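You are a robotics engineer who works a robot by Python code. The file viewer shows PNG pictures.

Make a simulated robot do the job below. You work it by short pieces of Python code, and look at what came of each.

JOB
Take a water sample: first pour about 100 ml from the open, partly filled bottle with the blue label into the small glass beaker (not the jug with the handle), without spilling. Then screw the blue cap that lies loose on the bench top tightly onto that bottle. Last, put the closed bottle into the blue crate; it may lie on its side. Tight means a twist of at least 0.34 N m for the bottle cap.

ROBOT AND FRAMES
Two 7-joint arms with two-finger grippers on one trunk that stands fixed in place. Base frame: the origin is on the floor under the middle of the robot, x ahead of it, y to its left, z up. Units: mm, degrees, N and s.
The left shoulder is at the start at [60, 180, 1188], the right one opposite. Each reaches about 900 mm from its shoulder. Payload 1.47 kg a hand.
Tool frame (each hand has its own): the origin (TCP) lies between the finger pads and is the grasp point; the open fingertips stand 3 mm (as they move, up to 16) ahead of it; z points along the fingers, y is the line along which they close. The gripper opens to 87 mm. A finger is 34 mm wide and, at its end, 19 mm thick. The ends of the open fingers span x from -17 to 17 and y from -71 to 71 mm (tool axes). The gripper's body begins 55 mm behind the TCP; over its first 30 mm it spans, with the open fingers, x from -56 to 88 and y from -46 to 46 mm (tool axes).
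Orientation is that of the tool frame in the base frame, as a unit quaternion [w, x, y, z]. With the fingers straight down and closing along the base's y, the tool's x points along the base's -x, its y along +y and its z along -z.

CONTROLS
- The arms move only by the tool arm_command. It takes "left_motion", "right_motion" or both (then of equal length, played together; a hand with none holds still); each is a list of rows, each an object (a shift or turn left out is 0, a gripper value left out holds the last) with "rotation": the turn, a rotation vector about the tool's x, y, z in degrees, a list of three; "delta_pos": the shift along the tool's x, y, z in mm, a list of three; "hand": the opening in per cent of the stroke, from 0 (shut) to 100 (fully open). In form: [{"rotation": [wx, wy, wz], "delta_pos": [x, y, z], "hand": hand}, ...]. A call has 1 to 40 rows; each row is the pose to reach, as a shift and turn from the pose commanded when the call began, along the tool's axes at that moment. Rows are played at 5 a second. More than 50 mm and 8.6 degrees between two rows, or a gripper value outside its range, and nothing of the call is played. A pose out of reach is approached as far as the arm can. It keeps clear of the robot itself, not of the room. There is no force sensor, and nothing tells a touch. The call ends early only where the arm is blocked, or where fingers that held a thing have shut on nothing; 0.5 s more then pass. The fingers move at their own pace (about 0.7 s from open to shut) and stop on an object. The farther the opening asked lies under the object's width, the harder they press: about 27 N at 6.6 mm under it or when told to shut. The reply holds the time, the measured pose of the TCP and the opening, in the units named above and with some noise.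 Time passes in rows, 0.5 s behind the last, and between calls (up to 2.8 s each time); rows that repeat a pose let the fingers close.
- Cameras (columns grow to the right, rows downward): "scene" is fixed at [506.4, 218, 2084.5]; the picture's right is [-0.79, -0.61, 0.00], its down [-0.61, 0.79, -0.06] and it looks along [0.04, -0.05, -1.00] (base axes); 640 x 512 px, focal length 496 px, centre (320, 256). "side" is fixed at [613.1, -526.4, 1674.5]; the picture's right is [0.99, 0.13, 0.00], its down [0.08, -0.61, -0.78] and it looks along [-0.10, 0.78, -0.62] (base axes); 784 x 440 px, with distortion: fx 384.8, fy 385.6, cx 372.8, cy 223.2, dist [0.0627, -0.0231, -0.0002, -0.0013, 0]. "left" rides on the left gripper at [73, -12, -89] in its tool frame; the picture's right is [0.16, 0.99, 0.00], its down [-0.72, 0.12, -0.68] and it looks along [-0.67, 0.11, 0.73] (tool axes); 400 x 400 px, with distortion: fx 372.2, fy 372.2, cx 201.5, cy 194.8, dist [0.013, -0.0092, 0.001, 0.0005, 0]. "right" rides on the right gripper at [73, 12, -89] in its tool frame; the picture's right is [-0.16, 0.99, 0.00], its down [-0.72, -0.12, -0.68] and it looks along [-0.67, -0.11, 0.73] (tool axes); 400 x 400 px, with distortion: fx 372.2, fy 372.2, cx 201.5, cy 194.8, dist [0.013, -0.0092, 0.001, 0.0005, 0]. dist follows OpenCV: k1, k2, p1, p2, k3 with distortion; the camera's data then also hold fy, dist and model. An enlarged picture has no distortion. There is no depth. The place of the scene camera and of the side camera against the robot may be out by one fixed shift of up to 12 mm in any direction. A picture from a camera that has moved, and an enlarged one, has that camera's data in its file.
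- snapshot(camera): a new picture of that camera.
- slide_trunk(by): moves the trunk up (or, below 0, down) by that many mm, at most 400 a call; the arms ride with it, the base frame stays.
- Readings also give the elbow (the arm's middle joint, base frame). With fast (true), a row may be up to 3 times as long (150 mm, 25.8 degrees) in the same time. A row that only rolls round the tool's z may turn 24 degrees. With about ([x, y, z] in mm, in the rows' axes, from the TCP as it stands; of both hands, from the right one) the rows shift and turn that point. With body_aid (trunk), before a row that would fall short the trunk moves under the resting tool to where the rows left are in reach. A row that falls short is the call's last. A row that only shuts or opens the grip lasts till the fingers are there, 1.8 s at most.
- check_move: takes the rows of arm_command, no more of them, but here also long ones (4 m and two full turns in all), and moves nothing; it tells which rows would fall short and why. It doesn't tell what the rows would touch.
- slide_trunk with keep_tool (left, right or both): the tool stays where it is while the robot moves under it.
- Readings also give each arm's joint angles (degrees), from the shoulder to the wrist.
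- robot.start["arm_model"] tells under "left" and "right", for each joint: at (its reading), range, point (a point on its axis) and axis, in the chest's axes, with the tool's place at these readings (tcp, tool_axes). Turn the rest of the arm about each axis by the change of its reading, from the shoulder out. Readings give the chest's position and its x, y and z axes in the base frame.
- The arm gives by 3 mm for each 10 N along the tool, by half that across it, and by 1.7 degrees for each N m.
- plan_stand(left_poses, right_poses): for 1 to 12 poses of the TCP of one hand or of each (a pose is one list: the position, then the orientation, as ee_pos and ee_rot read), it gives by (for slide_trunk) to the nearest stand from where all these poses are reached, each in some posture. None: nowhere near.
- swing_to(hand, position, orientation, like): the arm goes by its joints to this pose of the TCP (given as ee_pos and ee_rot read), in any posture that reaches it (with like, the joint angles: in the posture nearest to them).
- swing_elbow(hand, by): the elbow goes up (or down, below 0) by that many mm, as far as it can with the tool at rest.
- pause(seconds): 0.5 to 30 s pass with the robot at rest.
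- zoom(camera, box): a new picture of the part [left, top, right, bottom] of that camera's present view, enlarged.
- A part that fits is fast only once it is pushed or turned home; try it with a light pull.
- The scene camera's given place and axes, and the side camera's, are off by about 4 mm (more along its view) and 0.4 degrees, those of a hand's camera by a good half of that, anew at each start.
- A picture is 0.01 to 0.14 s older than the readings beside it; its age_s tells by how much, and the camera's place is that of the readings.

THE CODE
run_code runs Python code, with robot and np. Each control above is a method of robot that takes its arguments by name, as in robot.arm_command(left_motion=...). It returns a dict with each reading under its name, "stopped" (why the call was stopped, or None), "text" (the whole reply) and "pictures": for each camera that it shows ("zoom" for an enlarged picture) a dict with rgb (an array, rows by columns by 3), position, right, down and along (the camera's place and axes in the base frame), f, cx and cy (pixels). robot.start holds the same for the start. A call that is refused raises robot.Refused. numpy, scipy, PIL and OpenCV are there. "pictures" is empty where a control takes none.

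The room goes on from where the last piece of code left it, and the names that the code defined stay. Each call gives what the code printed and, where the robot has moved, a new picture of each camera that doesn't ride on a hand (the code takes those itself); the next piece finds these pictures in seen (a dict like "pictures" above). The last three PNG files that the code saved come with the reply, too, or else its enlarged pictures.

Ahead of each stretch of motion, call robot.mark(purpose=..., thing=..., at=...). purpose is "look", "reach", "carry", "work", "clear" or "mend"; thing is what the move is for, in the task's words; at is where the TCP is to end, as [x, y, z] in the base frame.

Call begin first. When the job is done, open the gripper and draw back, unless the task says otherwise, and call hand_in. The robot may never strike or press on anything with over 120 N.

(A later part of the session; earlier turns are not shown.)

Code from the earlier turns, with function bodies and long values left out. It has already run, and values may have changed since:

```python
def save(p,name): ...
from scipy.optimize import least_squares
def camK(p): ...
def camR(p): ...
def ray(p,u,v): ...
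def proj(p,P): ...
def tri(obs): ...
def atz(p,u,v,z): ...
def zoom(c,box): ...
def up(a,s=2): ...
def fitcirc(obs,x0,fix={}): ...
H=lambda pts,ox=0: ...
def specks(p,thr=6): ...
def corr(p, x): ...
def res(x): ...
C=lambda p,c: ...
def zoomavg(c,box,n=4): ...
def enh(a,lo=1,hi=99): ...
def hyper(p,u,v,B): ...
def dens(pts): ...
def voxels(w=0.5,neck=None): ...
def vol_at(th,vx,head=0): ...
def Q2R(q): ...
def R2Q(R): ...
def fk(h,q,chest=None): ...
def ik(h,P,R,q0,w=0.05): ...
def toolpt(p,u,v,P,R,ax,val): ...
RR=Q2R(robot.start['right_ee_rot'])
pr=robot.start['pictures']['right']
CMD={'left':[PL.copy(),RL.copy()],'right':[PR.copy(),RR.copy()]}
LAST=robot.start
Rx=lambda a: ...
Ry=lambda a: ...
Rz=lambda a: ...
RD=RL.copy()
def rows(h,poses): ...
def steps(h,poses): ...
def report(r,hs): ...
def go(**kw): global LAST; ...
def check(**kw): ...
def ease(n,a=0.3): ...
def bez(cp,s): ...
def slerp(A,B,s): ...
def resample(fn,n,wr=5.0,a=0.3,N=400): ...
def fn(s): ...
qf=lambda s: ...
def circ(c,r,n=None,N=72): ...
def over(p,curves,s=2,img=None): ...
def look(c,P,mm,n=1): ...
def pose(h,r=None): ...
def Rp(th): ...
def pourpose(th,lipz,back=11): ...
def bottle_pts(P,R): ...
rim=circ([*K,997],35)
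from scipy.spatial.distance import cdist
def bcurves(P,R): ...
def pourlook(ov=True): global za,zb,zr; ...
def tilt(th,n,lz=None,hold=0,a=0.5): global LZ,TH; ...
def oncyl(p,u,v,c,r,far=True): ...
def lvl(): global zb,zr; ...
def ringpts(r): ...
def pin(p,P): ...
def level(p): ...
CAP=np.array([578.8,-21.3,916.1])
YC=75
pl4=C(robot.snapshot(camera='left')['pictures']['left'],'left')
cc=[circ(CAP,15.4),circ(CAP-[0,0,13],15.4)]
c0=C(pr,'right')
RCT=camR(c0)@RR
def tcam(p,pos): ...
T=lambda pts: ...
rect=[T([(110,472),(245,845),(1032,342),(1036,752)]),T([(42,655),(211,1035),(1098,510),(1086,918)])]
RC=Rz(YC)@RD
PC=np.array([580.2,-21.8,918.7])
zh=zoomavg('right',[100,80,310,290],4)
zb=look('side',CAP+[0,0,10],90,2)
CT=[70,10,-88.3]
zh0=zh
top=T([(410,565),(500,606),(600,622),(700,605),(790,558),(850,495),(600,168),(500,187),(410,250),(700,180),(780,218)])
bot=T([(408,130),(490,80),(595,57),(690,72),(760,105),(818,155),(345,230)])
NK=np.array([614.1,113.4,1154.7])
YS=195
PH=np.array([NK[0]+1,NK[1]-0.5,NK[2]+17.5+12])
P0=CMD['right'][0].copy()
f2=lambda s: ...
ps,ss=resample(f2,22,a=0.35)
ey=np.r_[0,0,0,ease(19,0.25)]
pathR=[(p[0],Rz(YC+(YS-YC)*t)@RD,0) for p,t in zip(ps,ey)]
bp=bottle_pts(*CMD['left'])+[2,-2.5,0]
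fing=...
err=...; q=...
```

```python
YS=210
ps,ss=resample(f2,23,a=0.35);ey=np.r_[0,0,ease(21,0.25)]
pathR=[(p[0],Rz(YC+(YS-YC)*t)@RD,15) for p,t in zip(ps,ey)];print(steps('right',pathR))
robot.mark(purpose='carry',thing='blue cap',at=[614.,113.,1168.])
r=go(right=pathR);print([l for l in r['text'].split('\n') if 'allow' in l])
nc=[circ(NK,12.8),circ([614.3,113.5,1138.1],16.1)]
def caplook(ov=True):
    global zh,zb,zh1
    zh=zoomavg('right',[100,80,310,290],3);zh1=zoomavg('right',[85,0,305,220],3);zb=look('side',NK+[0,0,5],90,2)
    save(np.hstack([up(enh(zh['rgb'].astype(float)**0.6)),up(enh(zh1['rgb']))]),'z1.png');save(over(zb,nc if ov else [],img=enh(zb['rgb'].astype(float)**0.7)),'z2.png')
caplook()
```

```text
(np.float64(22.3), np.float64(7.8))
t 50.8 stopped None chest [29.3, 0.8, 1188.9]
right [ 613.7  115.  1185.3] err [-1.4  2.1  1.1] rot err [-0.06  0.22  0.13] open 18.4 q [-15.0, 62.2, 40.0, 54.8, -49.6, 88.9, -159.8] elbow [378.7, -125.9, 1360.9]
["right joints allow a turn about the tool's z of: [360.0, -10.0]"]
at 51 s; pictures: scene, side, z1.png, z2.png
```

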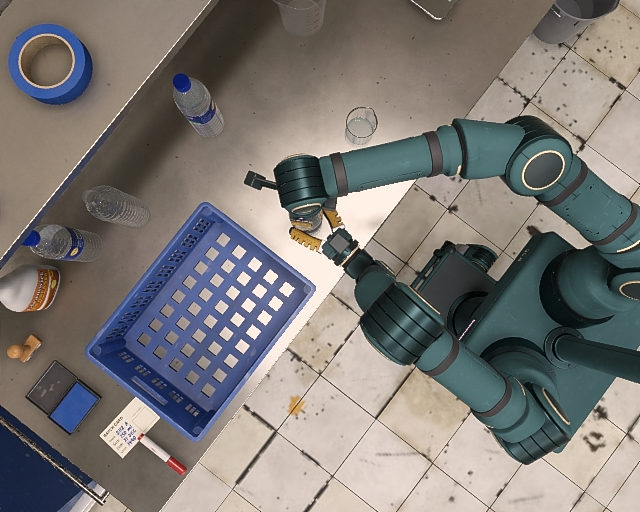

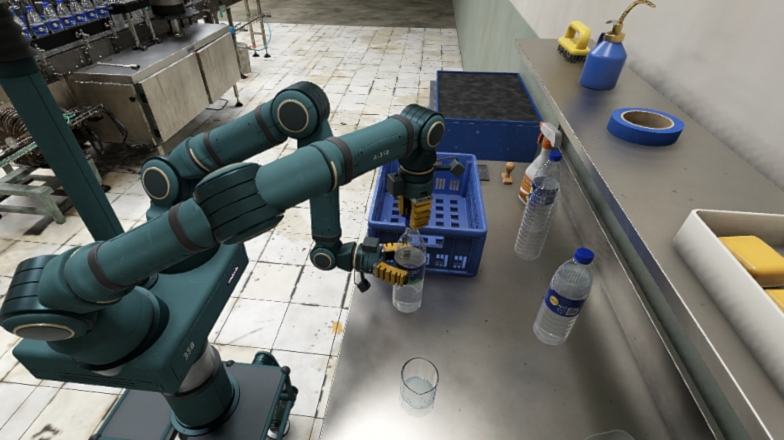

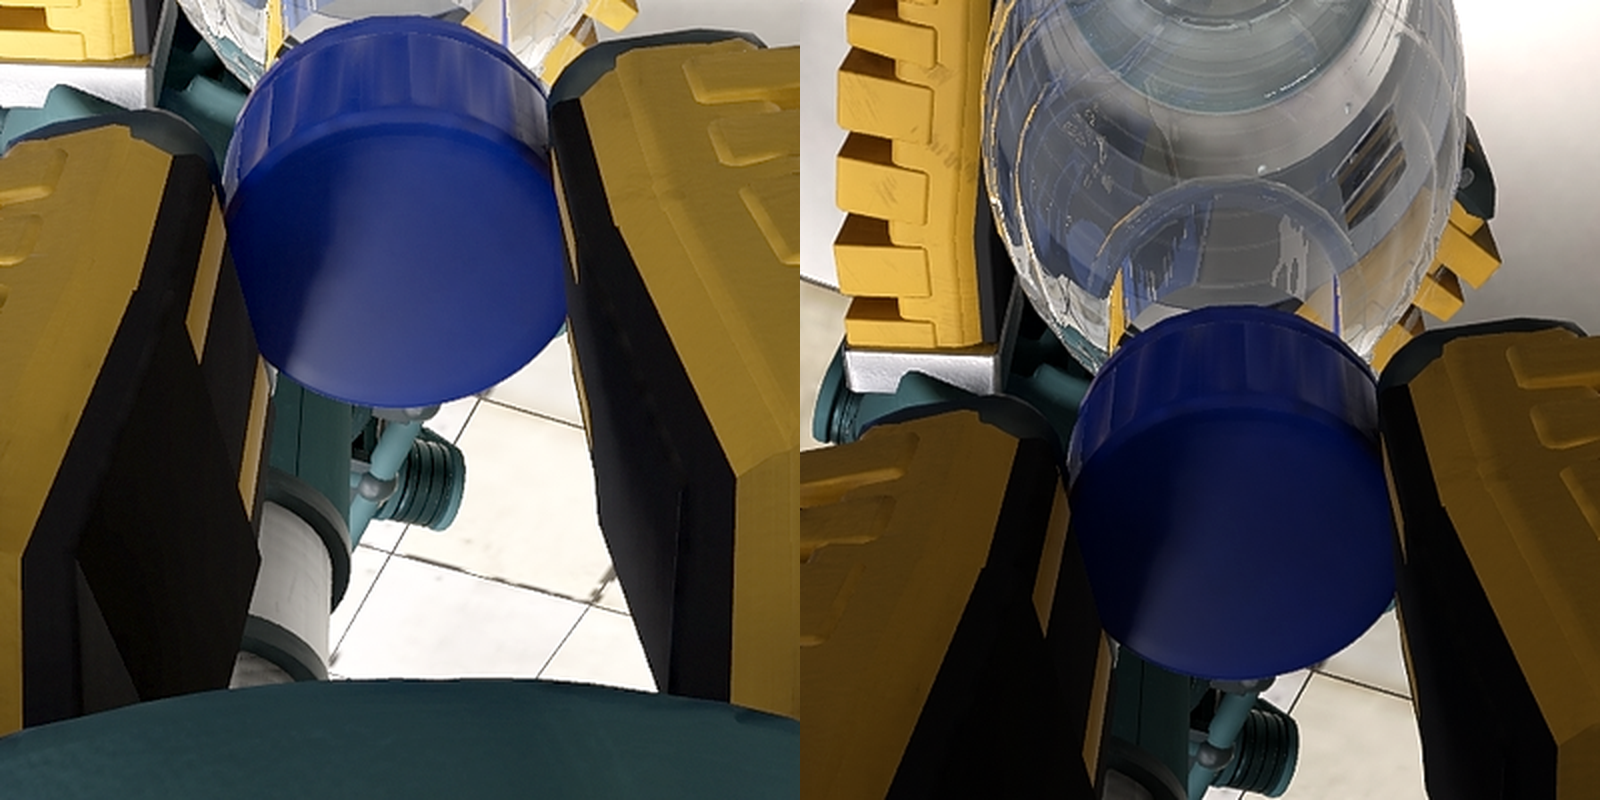

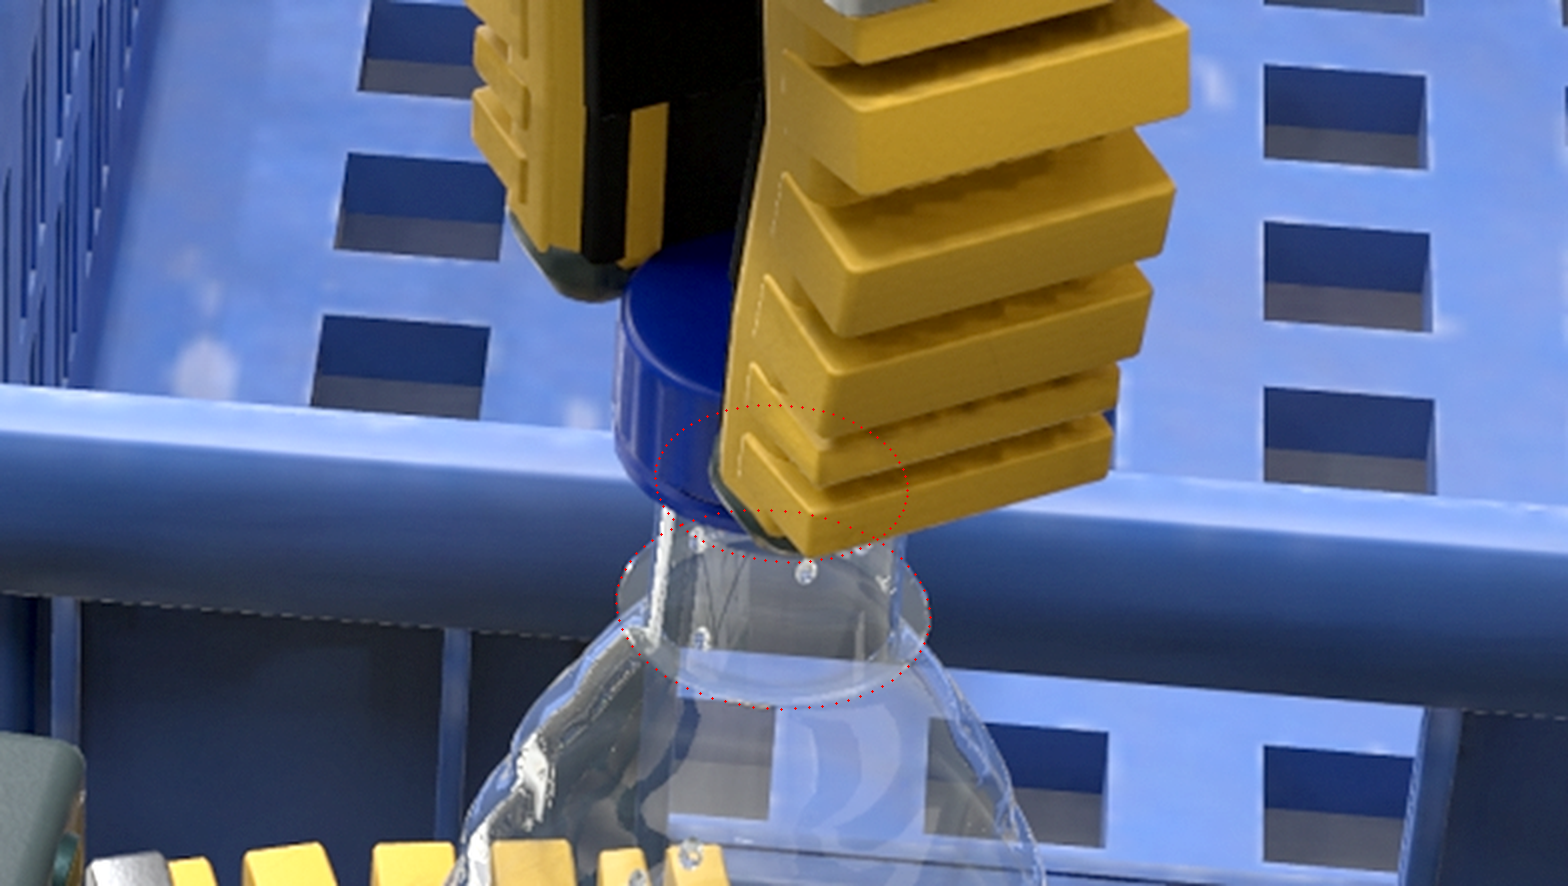

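```python
def bl(p,g=0.8):
    a=p['rgb'].astype(float);m=(a[...,2]>1.6*a[...,0]+5);h=np.percentile(a[...,2][m],99);return (np.clip(a/h,0,1)**g*255).astype(np.uint8)
save(np.hstack([up(bl(zh0)[0:230,90:310,2],4),up(bl(zh)[0:230,90:310,2],4)]),'z1.png')
zh2=zoomavg('right',[145,30,265,150],4);save(up(enh(zh2['rgb']),3),'z2.png')
zb2=look('side',NK+[0,0,8],55,4);save(up(enh(zb2['rgb'].astype(float)**0.6)),'z3.png')
```

```text
at 51 s; pictures: z1.png, z2.png, z3.png
```

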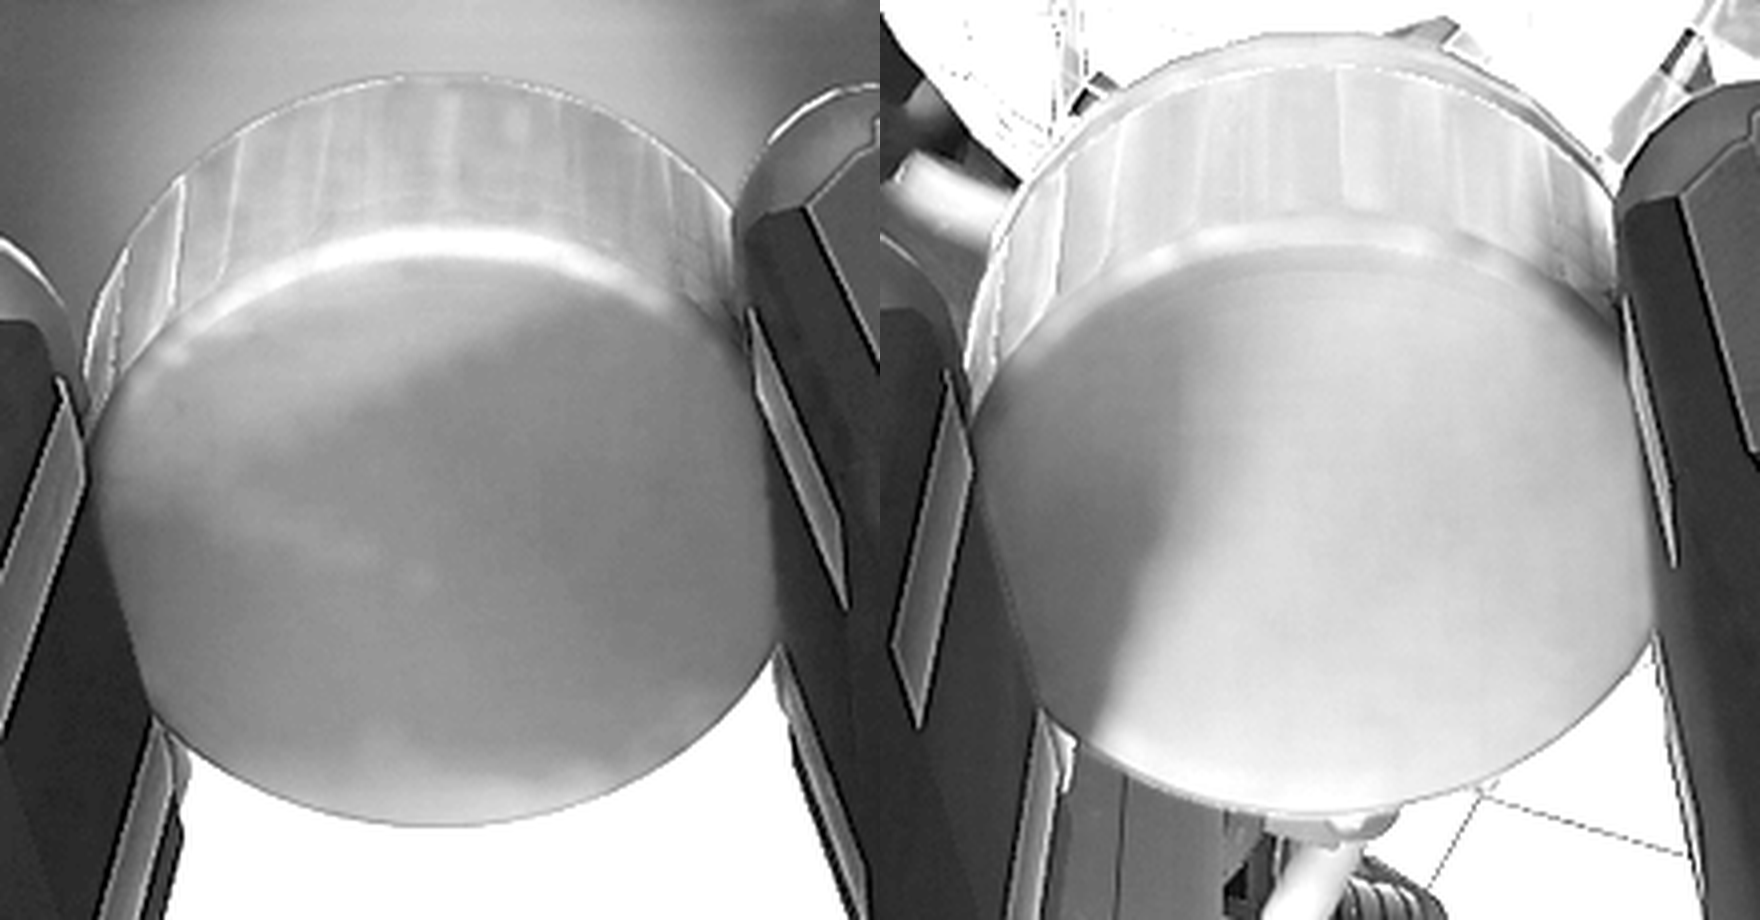

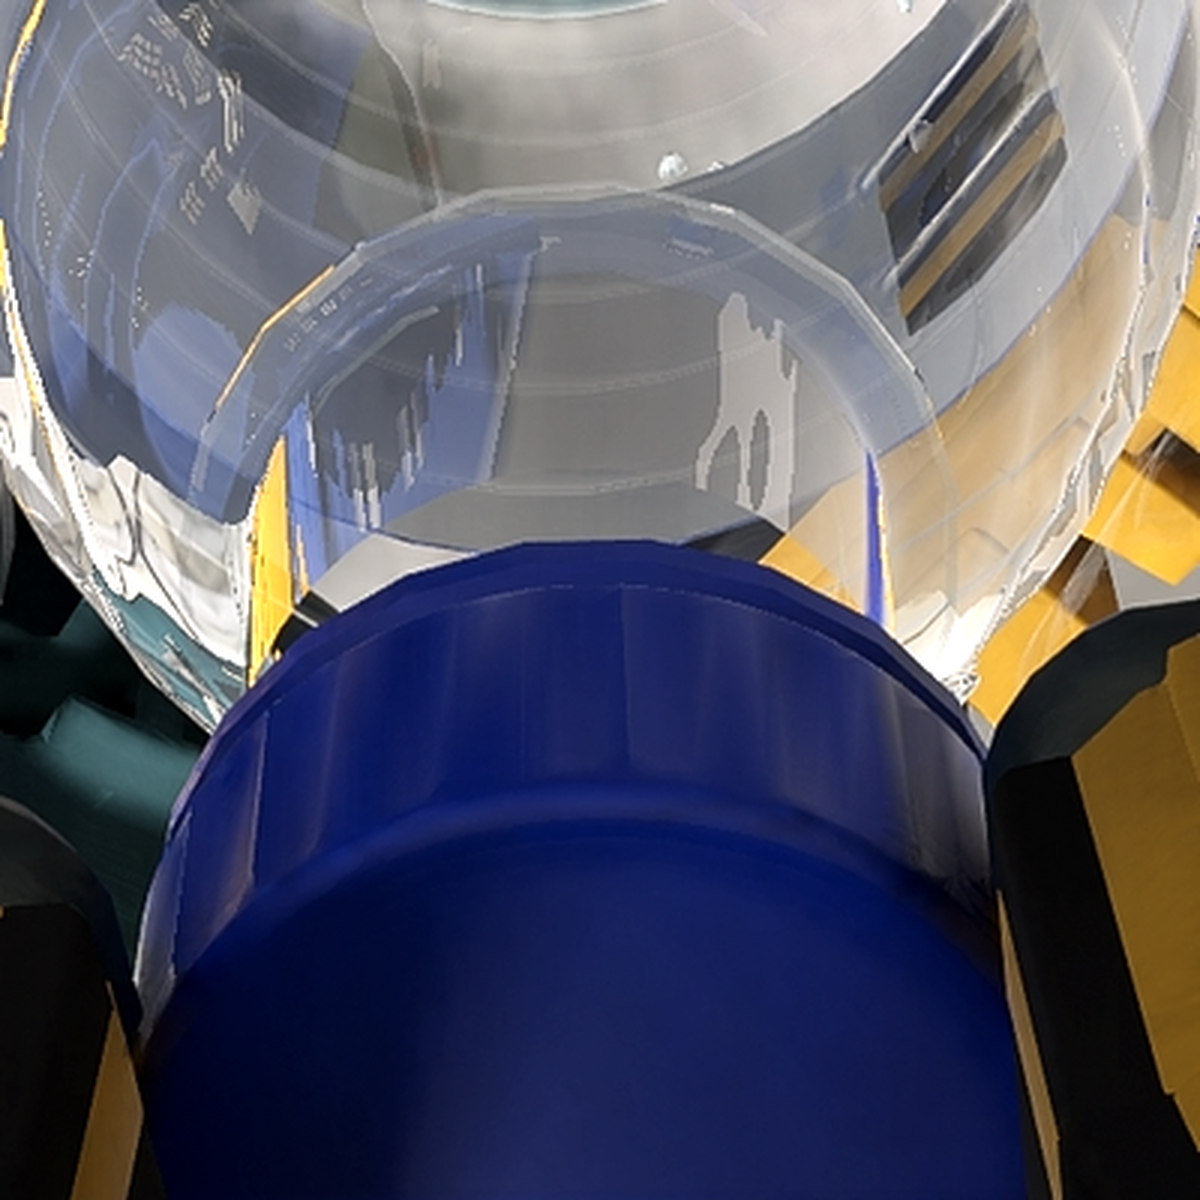

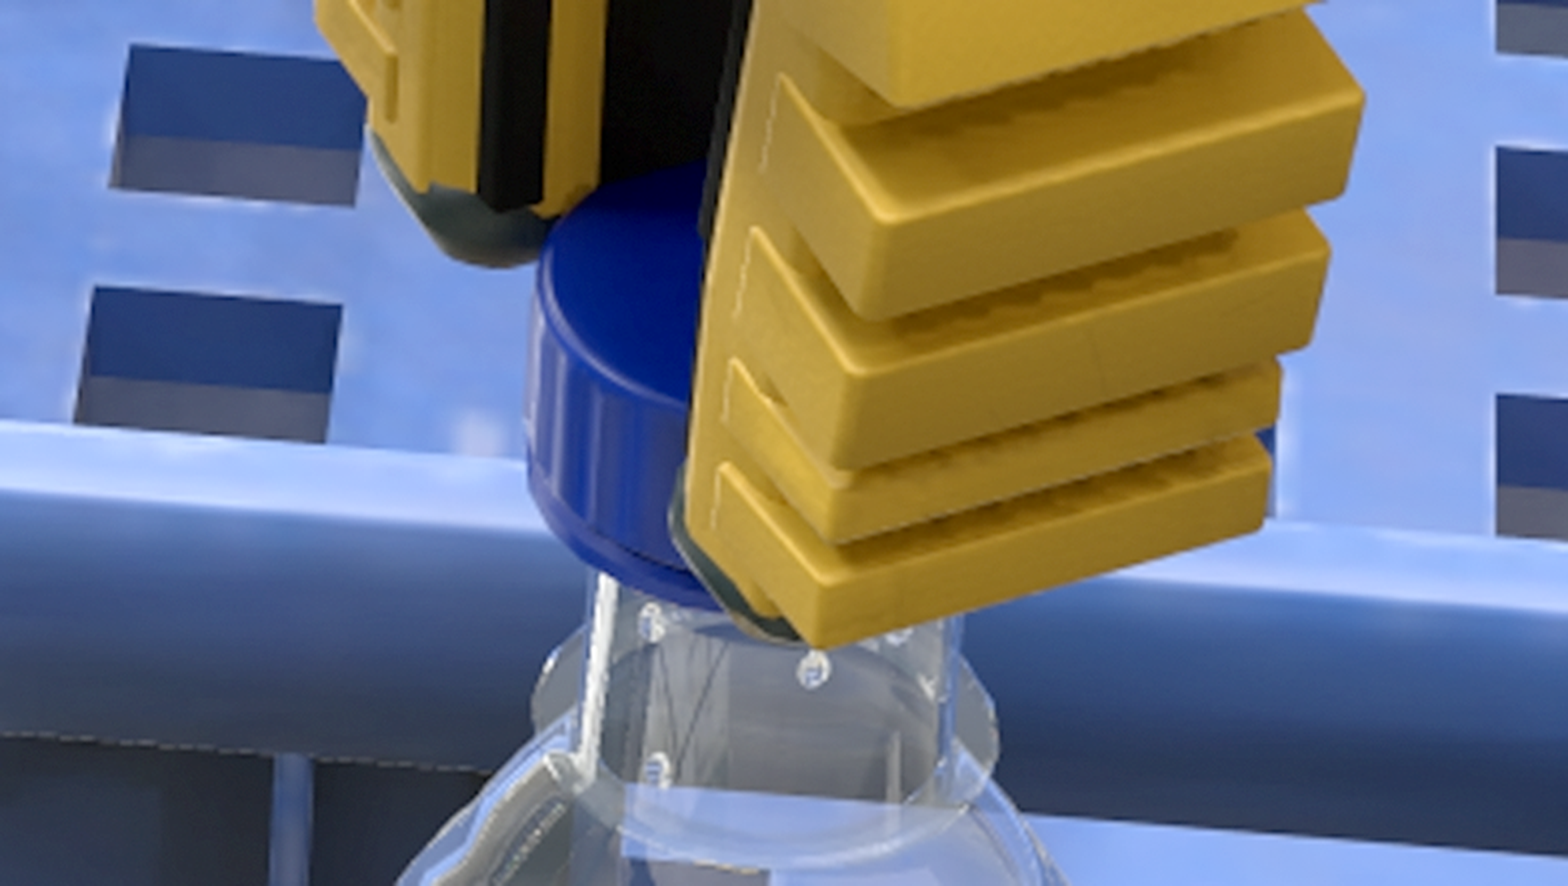

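```python
fl=T([(190,490),(215,408),(262,330),(345,255),(480,191),(600,180),(735,208),(850,282),(925,390),(958,500)])
cb=T([(268,712),(340,657),(450,607),(600,585),(730,606),(830,651),(930,722),(190,815)])
q=tcam(zh2,CT)
print('flange',fitcirc([(q,fl)],[0,0,47,16.1],{3:16.1}),fitcirc([(q,fl)],[0,0,47,16.1],{2:47.5}))
print('cap rib bottom',fitcirc([(q,cb)],[0,0,18,15.4],{3:15.4}),fitcirc([(q,cb)],[0,0,18,15.4],{2:18.5}))
ct=H([(695,163),(620,181),(565,213),(540,265),(545,320),(590,370),(640,397),(690,409)]);cbs=H([(527,450),(550,497),(600,540),(670,568)])
for z in (1177,1178,1179,1180): print(z,fitcirc([(zb2,ct)],[613,113,z,15.2],{2:z,3:15.2}),fitcirc([(zb2,cbs)],[613,113,z,15.4],{2:z-12.3,3:15.4}))
print(CMD['right'][0],CMD['right'][1].round(2))
```

```text
flange (array([-1.5, -0.8, 56.4, 16.1]), np.float64(0.14)) (array([ 2.9, -0.2, 47.5, 15.1]), np.float64(0.14))
cap rib bottom (array([-1.7, -0.4, 24.4, 15.4]), np.float64(0.11)) (array([ 2.1,  0.1, 18.5, 14.6]), np.float64(0.11))
1177 (array([ 612.2,  111.8, 1177. ,   15.2]), np.float64(0.75)) (array([ 612. ,  111.1, 1164.7,   15.4]), np.float64(0.09))
1178 (array([ 612.2,  110.5, 1178. ,   15.2]), np.float64(0.77)) (array([ 612. ,  109.9, 1165.7,   15.4]), np.float64(0.09))
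1179 (array([ 612.2,  109.2, 1179. ,   15.2]), np.float64(0.78)) (array([ 612. ,  108.6, 1166.7,   15.4]), np.float64(0.09))
1180 (array([ 612.3,  107.9, 1180. ,   15.2]), np.float64(0.79)) (array([ 612. ,  107.3, 1167.7,   15.4]), np.float64(0.1))
[ 615.1  112.9 1184.2] [[ 0.87  0.5   0.  ]
 [ 0.5  -0.87  0.  ]
 [ 0.    0.   -1.  ]]
at 51 s; pictures: none, as the robot has not moved
```

```python
RS=CMD['right'][1].copy();P0=CMD['right'][0].copy();XY=np.array([617.1,114.1])
path=[(np.r_[P0[:2]+(XY-P0[:2])*a,z],RS,15) for a,z in [(0.5,1183),(0.9,1181),(1,1178),(1,1175),(1,1172),(1,1169.5),(1,1167.8),(1,1167)]]
r=go(right=path);report(r,['left'])
caplook()
zb3=look('side',NK+[0,0,8],55,3);save(up(enh(zb3['rgb'].astype(float)**0.6)),'z3.png')
```

```text
t 52.7 stopped None chest [29.1, 0.6, 1189.0]
right [ 616.2  114.5 1169.6] err [-0.9  0.4  2.6] rot err [-0.03  0.11  0.02] open 19.3 q [-14.5, 63.1, 39.5, 55.8, -49.9, 87.1, -159.4] elbow [378.5, -125.8, 1355.3]
t 52.7 stopped None chest [29.1, 0.6, 1189.0]
left [ 605.9  116.7 1037.8] err [-1.4 -0.5  1.6] rot err [ 0.16 -0.09 -0.02] open 59.3 q [-11.8, 56.3, -14.1, 125.3, -1.1, -89.4, -8.5] elbow [377.4, 186.3, 1368.7]
at 53 s; pictures: scene, side, z1.png, z2.png, z3.png
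```

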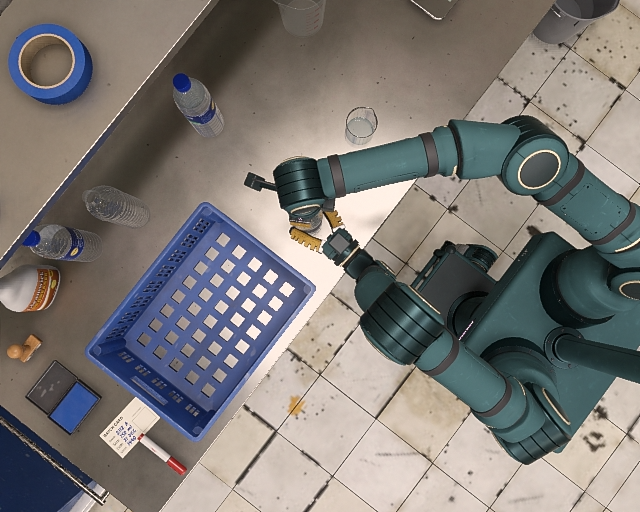

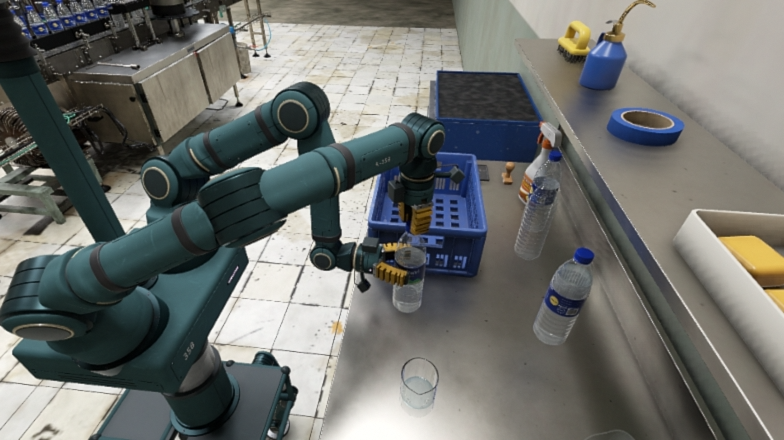

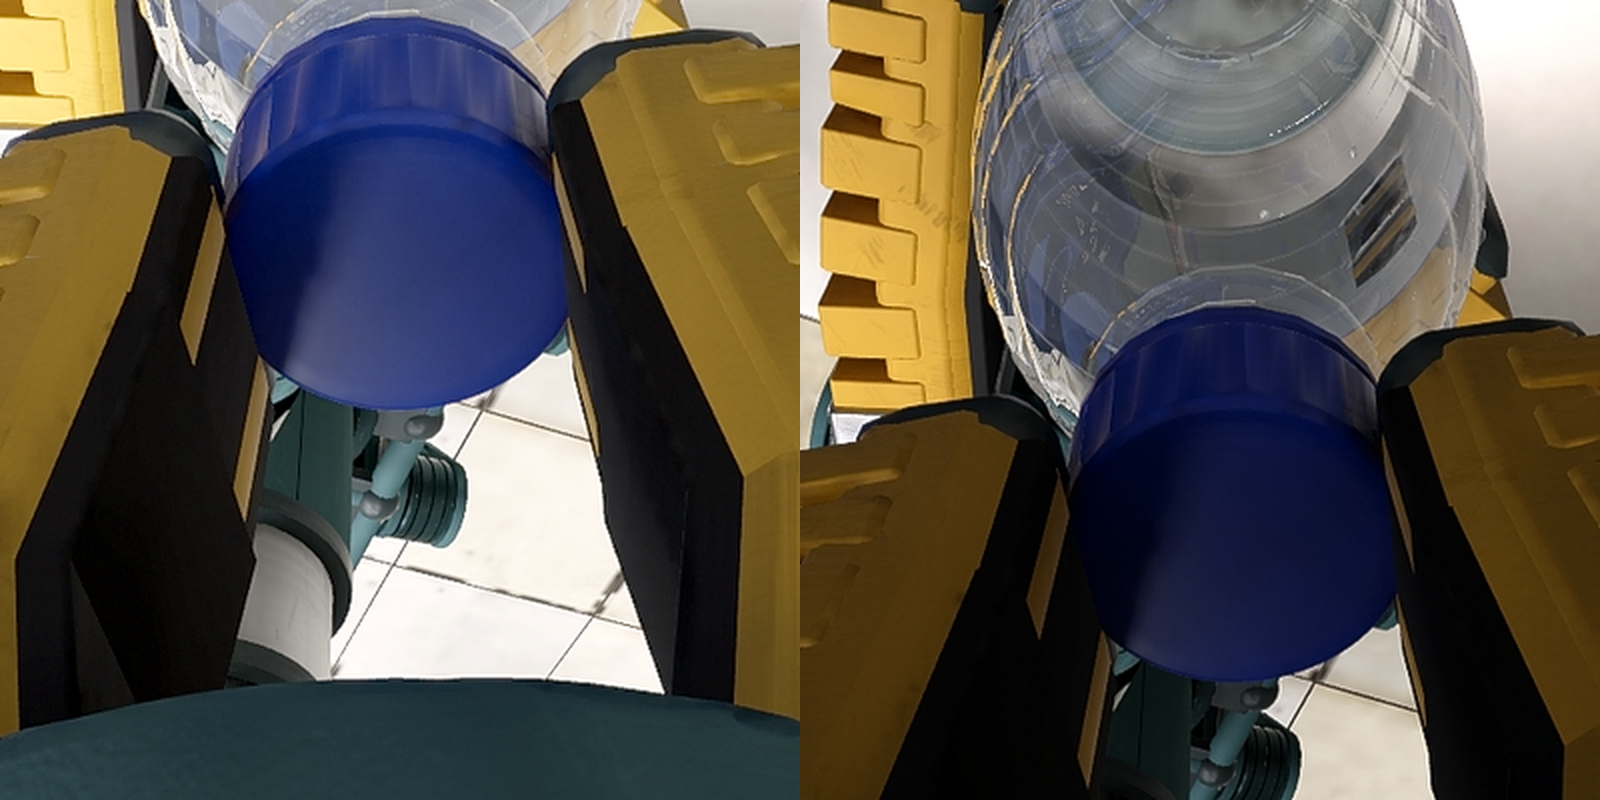

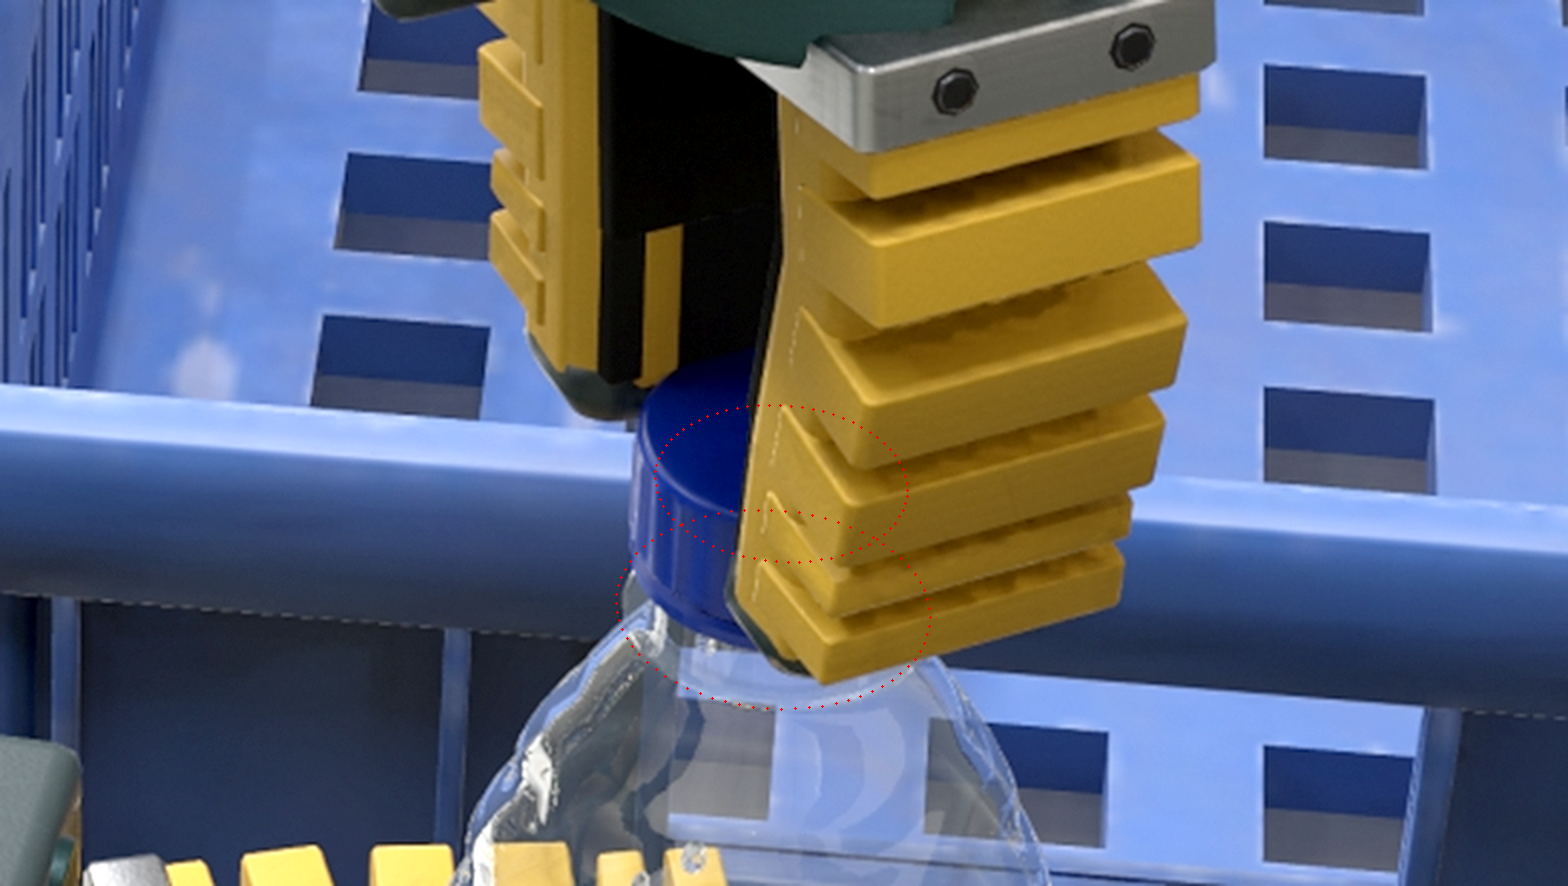

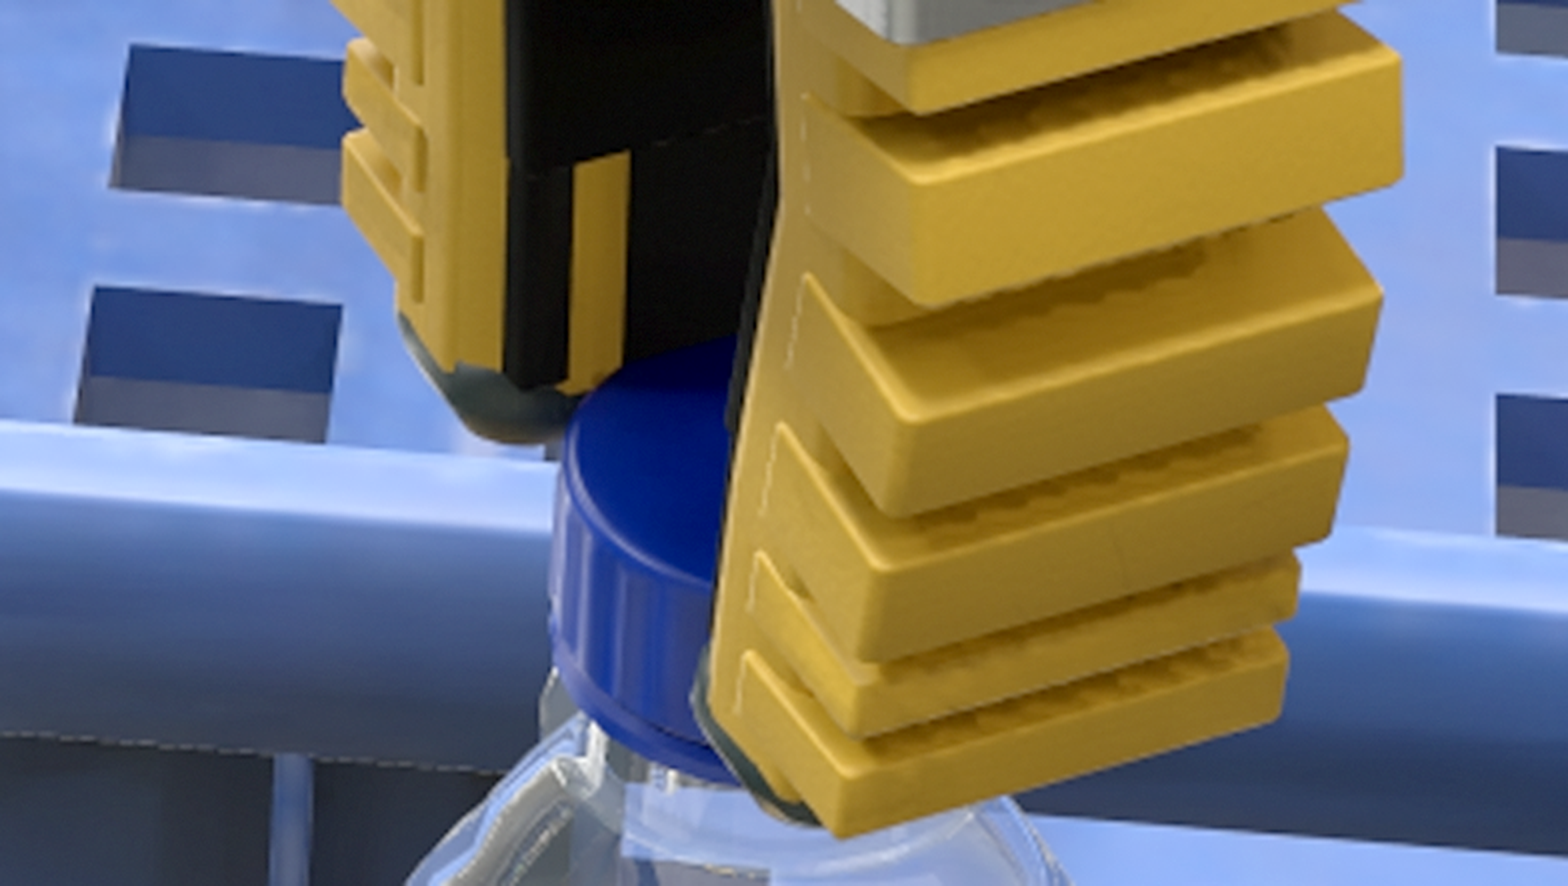

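```python
YAW=YS;XY=np.array([616.7,114.1])
def turn(deg,n,pre=[],hand=0,a=0.25):
    global YAW
    P=(pre[-1][0] if pre else CMD['right'][0]).copy()
    path=pre+[(P,Rz(YAW-deg*s)@RD,hand) for s in ease(n,a)];print(steps('right',path))
    r=go(right=path);YAW-=deg;report(r,['left']);print([l for l in r['text'].split('\n') if 'allow' in l]);return r
robot.mark(purpose='work',thing='screw the blue cap onto the bottle',at=[616.7,114.1,1165.])
turn(270,16,pre=[(np.r_[XY,1165.2],RS,0)])
caplook()
pl5=C(robot.snapshot(camera='left')['pictures']['left'],'left');save(up(np.hstack([pl4['rgb'],pl5['rgb']])),'z3.png')
```

```text
(np.float64(1.8), np.float64(20.6))
t 56.5 stopped None chest [30.6, 0.3, 1187.1]
right [ 616.   115.8 1167.8] err [-0.7  1.7  2.6] rot err [0.   0.   0.16] open 18.0 q [-34.5, 58.0, -7.3, 55.9, -11.3, 76.7, 93.5] elbow [334.3, -63.3, 1399.8]
t 56.5 stopped None chest [30.6, 0.3, 1187.1]
left [ 606.2  117.  1037.8] err [-1.1 -0.2  1.6] rot err [ 0.08  0.08 -0.27] open 59.3 q [-11.8, 56.0, -14.2, 125.4, -1.4, -89.1, -8.4] elbow [375.8, 186.7, 1368.9]
["right joints allow a turn about the tool's z of: [100.0, -280.0]"]
at 57 s; pictures: scene, side, z1.png, z2.png, z3.png
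```

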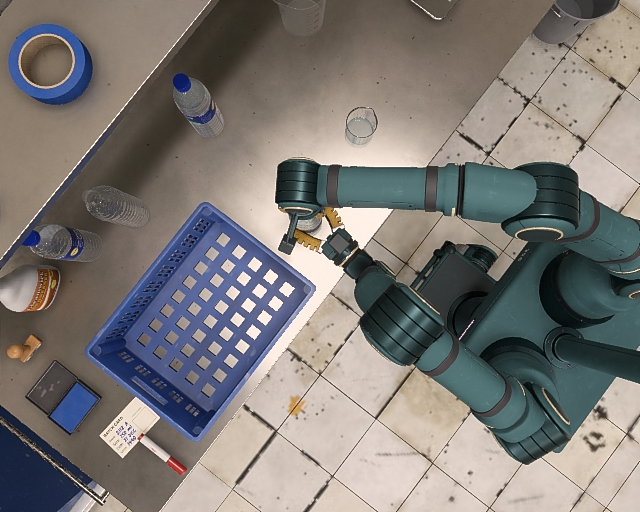

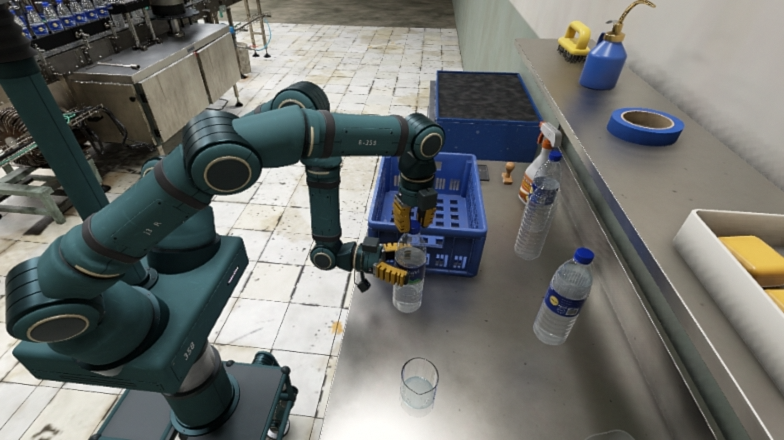

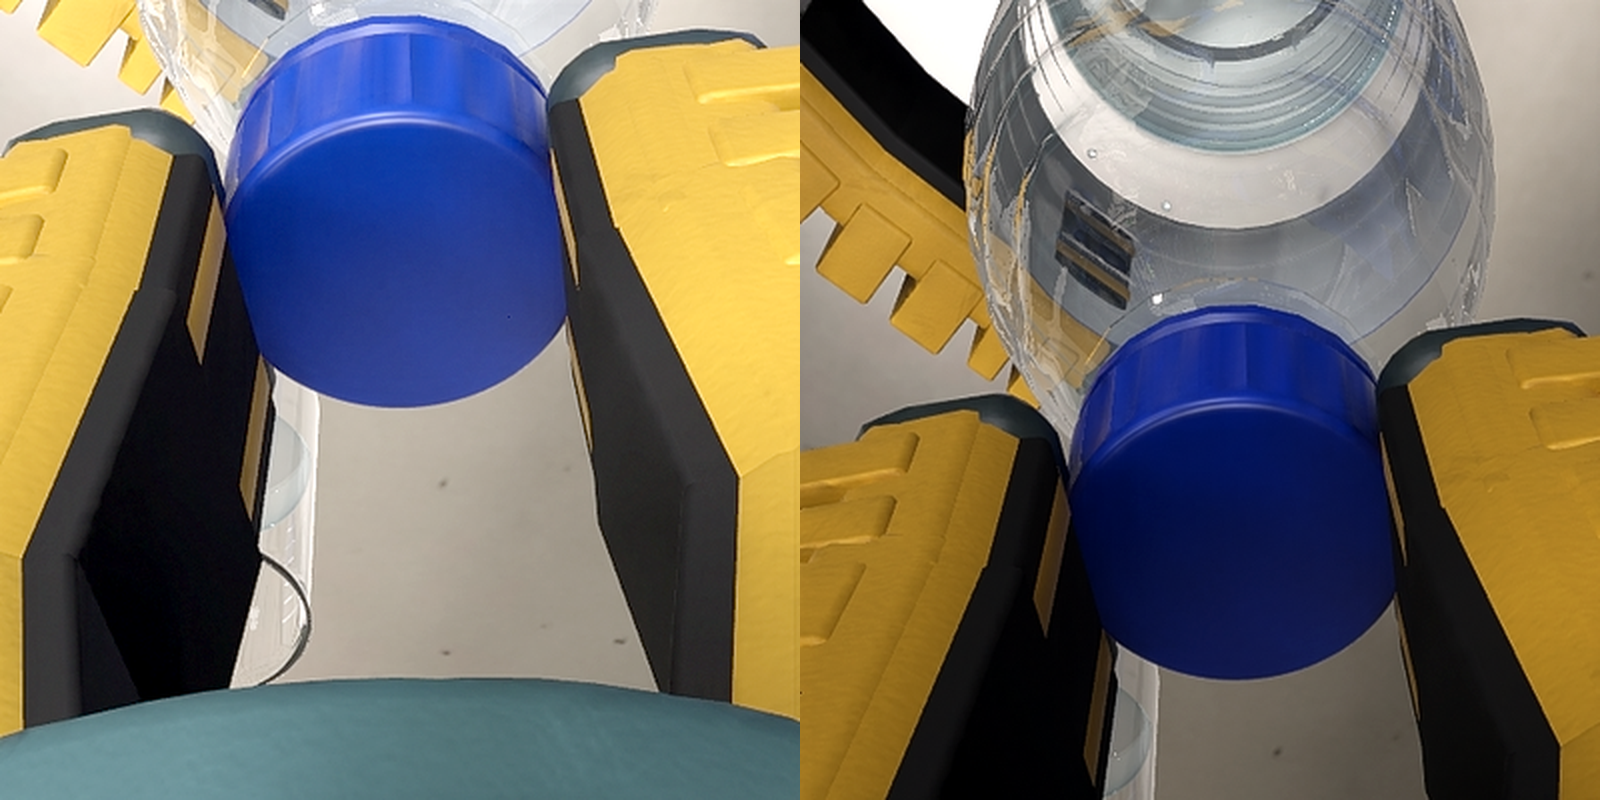

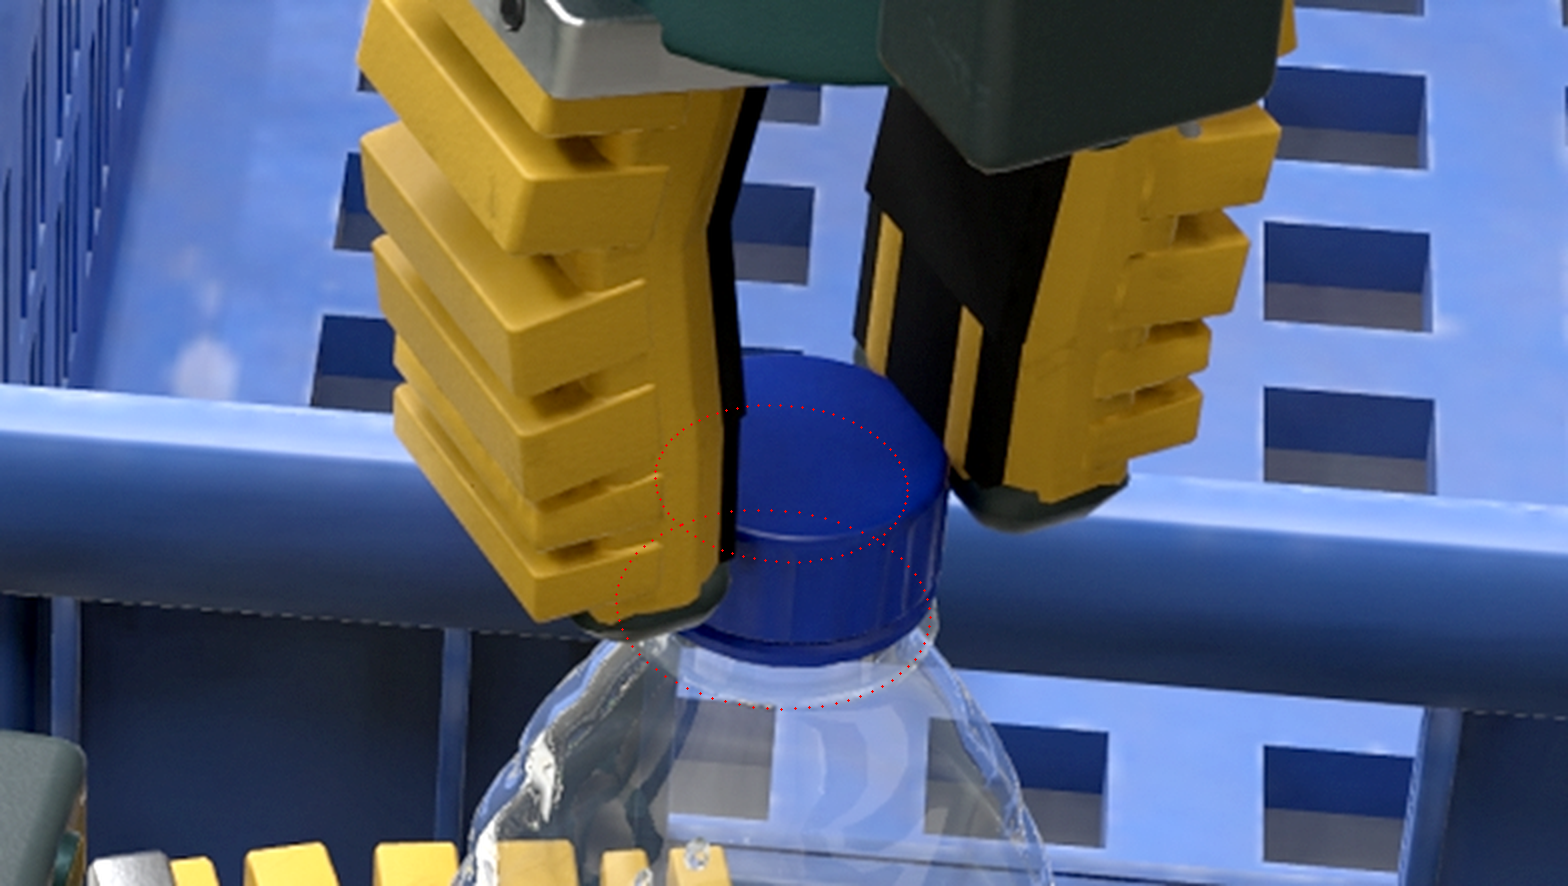

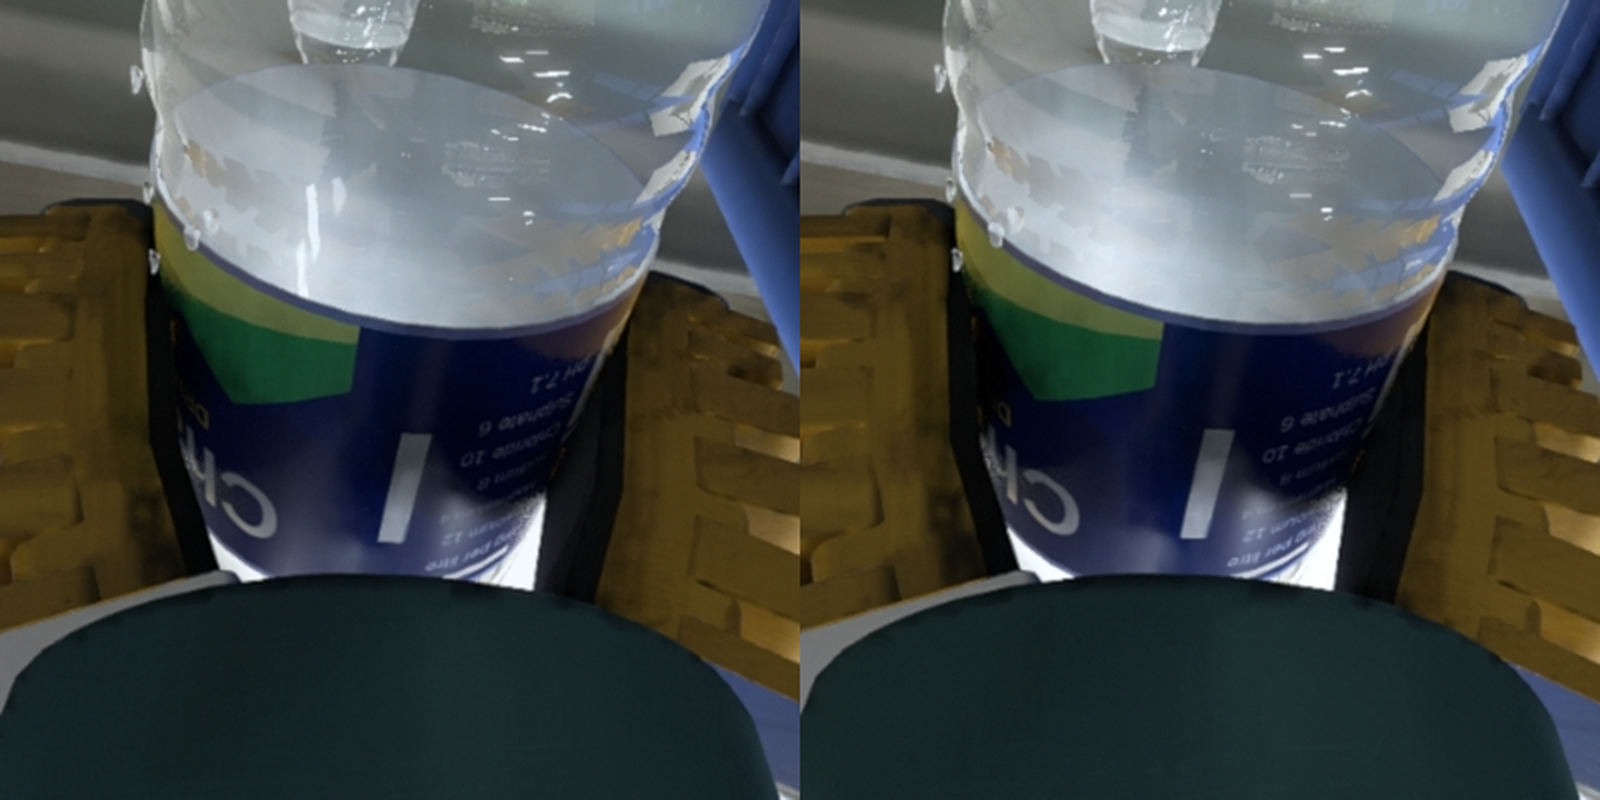

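```python
zhA=zh
turn(80,6,a=0.35)
caplook(False)
pl5=C(robot.snapshot(camera='left')['pictures']['left'],'left');save(up(np.hstack([pl4['rgb'],pl5['rgb']])),'z3.png')
```

```text
(np.float64(0.0), np.float64(17.6))
t 58.1 stopped None chest [30.5, 0.7, 1187.8]
right [ 616.4  115.3 1168. ] err [-0.3  1.2  2.8] rot err [0.   0.   0.24] open 17.8 q [-41.1, 59.5, -22.4, 56.2, 1.5, 76.0, 167.1] elbow [319.8, -39.1, 1404.4]
t 58.1 stopped None chest [30.5, 0.7, 1187.8]
left [ 606.2  116.9 1037.8] err [-1.1 -0.3  1.6] rot err [ 0.32 -0.01 -0.19] open 59.3 q [-11.8, 56.2, -14.2, 125.4, -1.4, -89.2, -8.4] elbow [377.3, 183.5, 1368.2]
["right joints allow a turn about the tool's z of: [20.0, -360.0]"]
at 58 s; pictures: scene, side, z1.png, z2.png, z3.png
```

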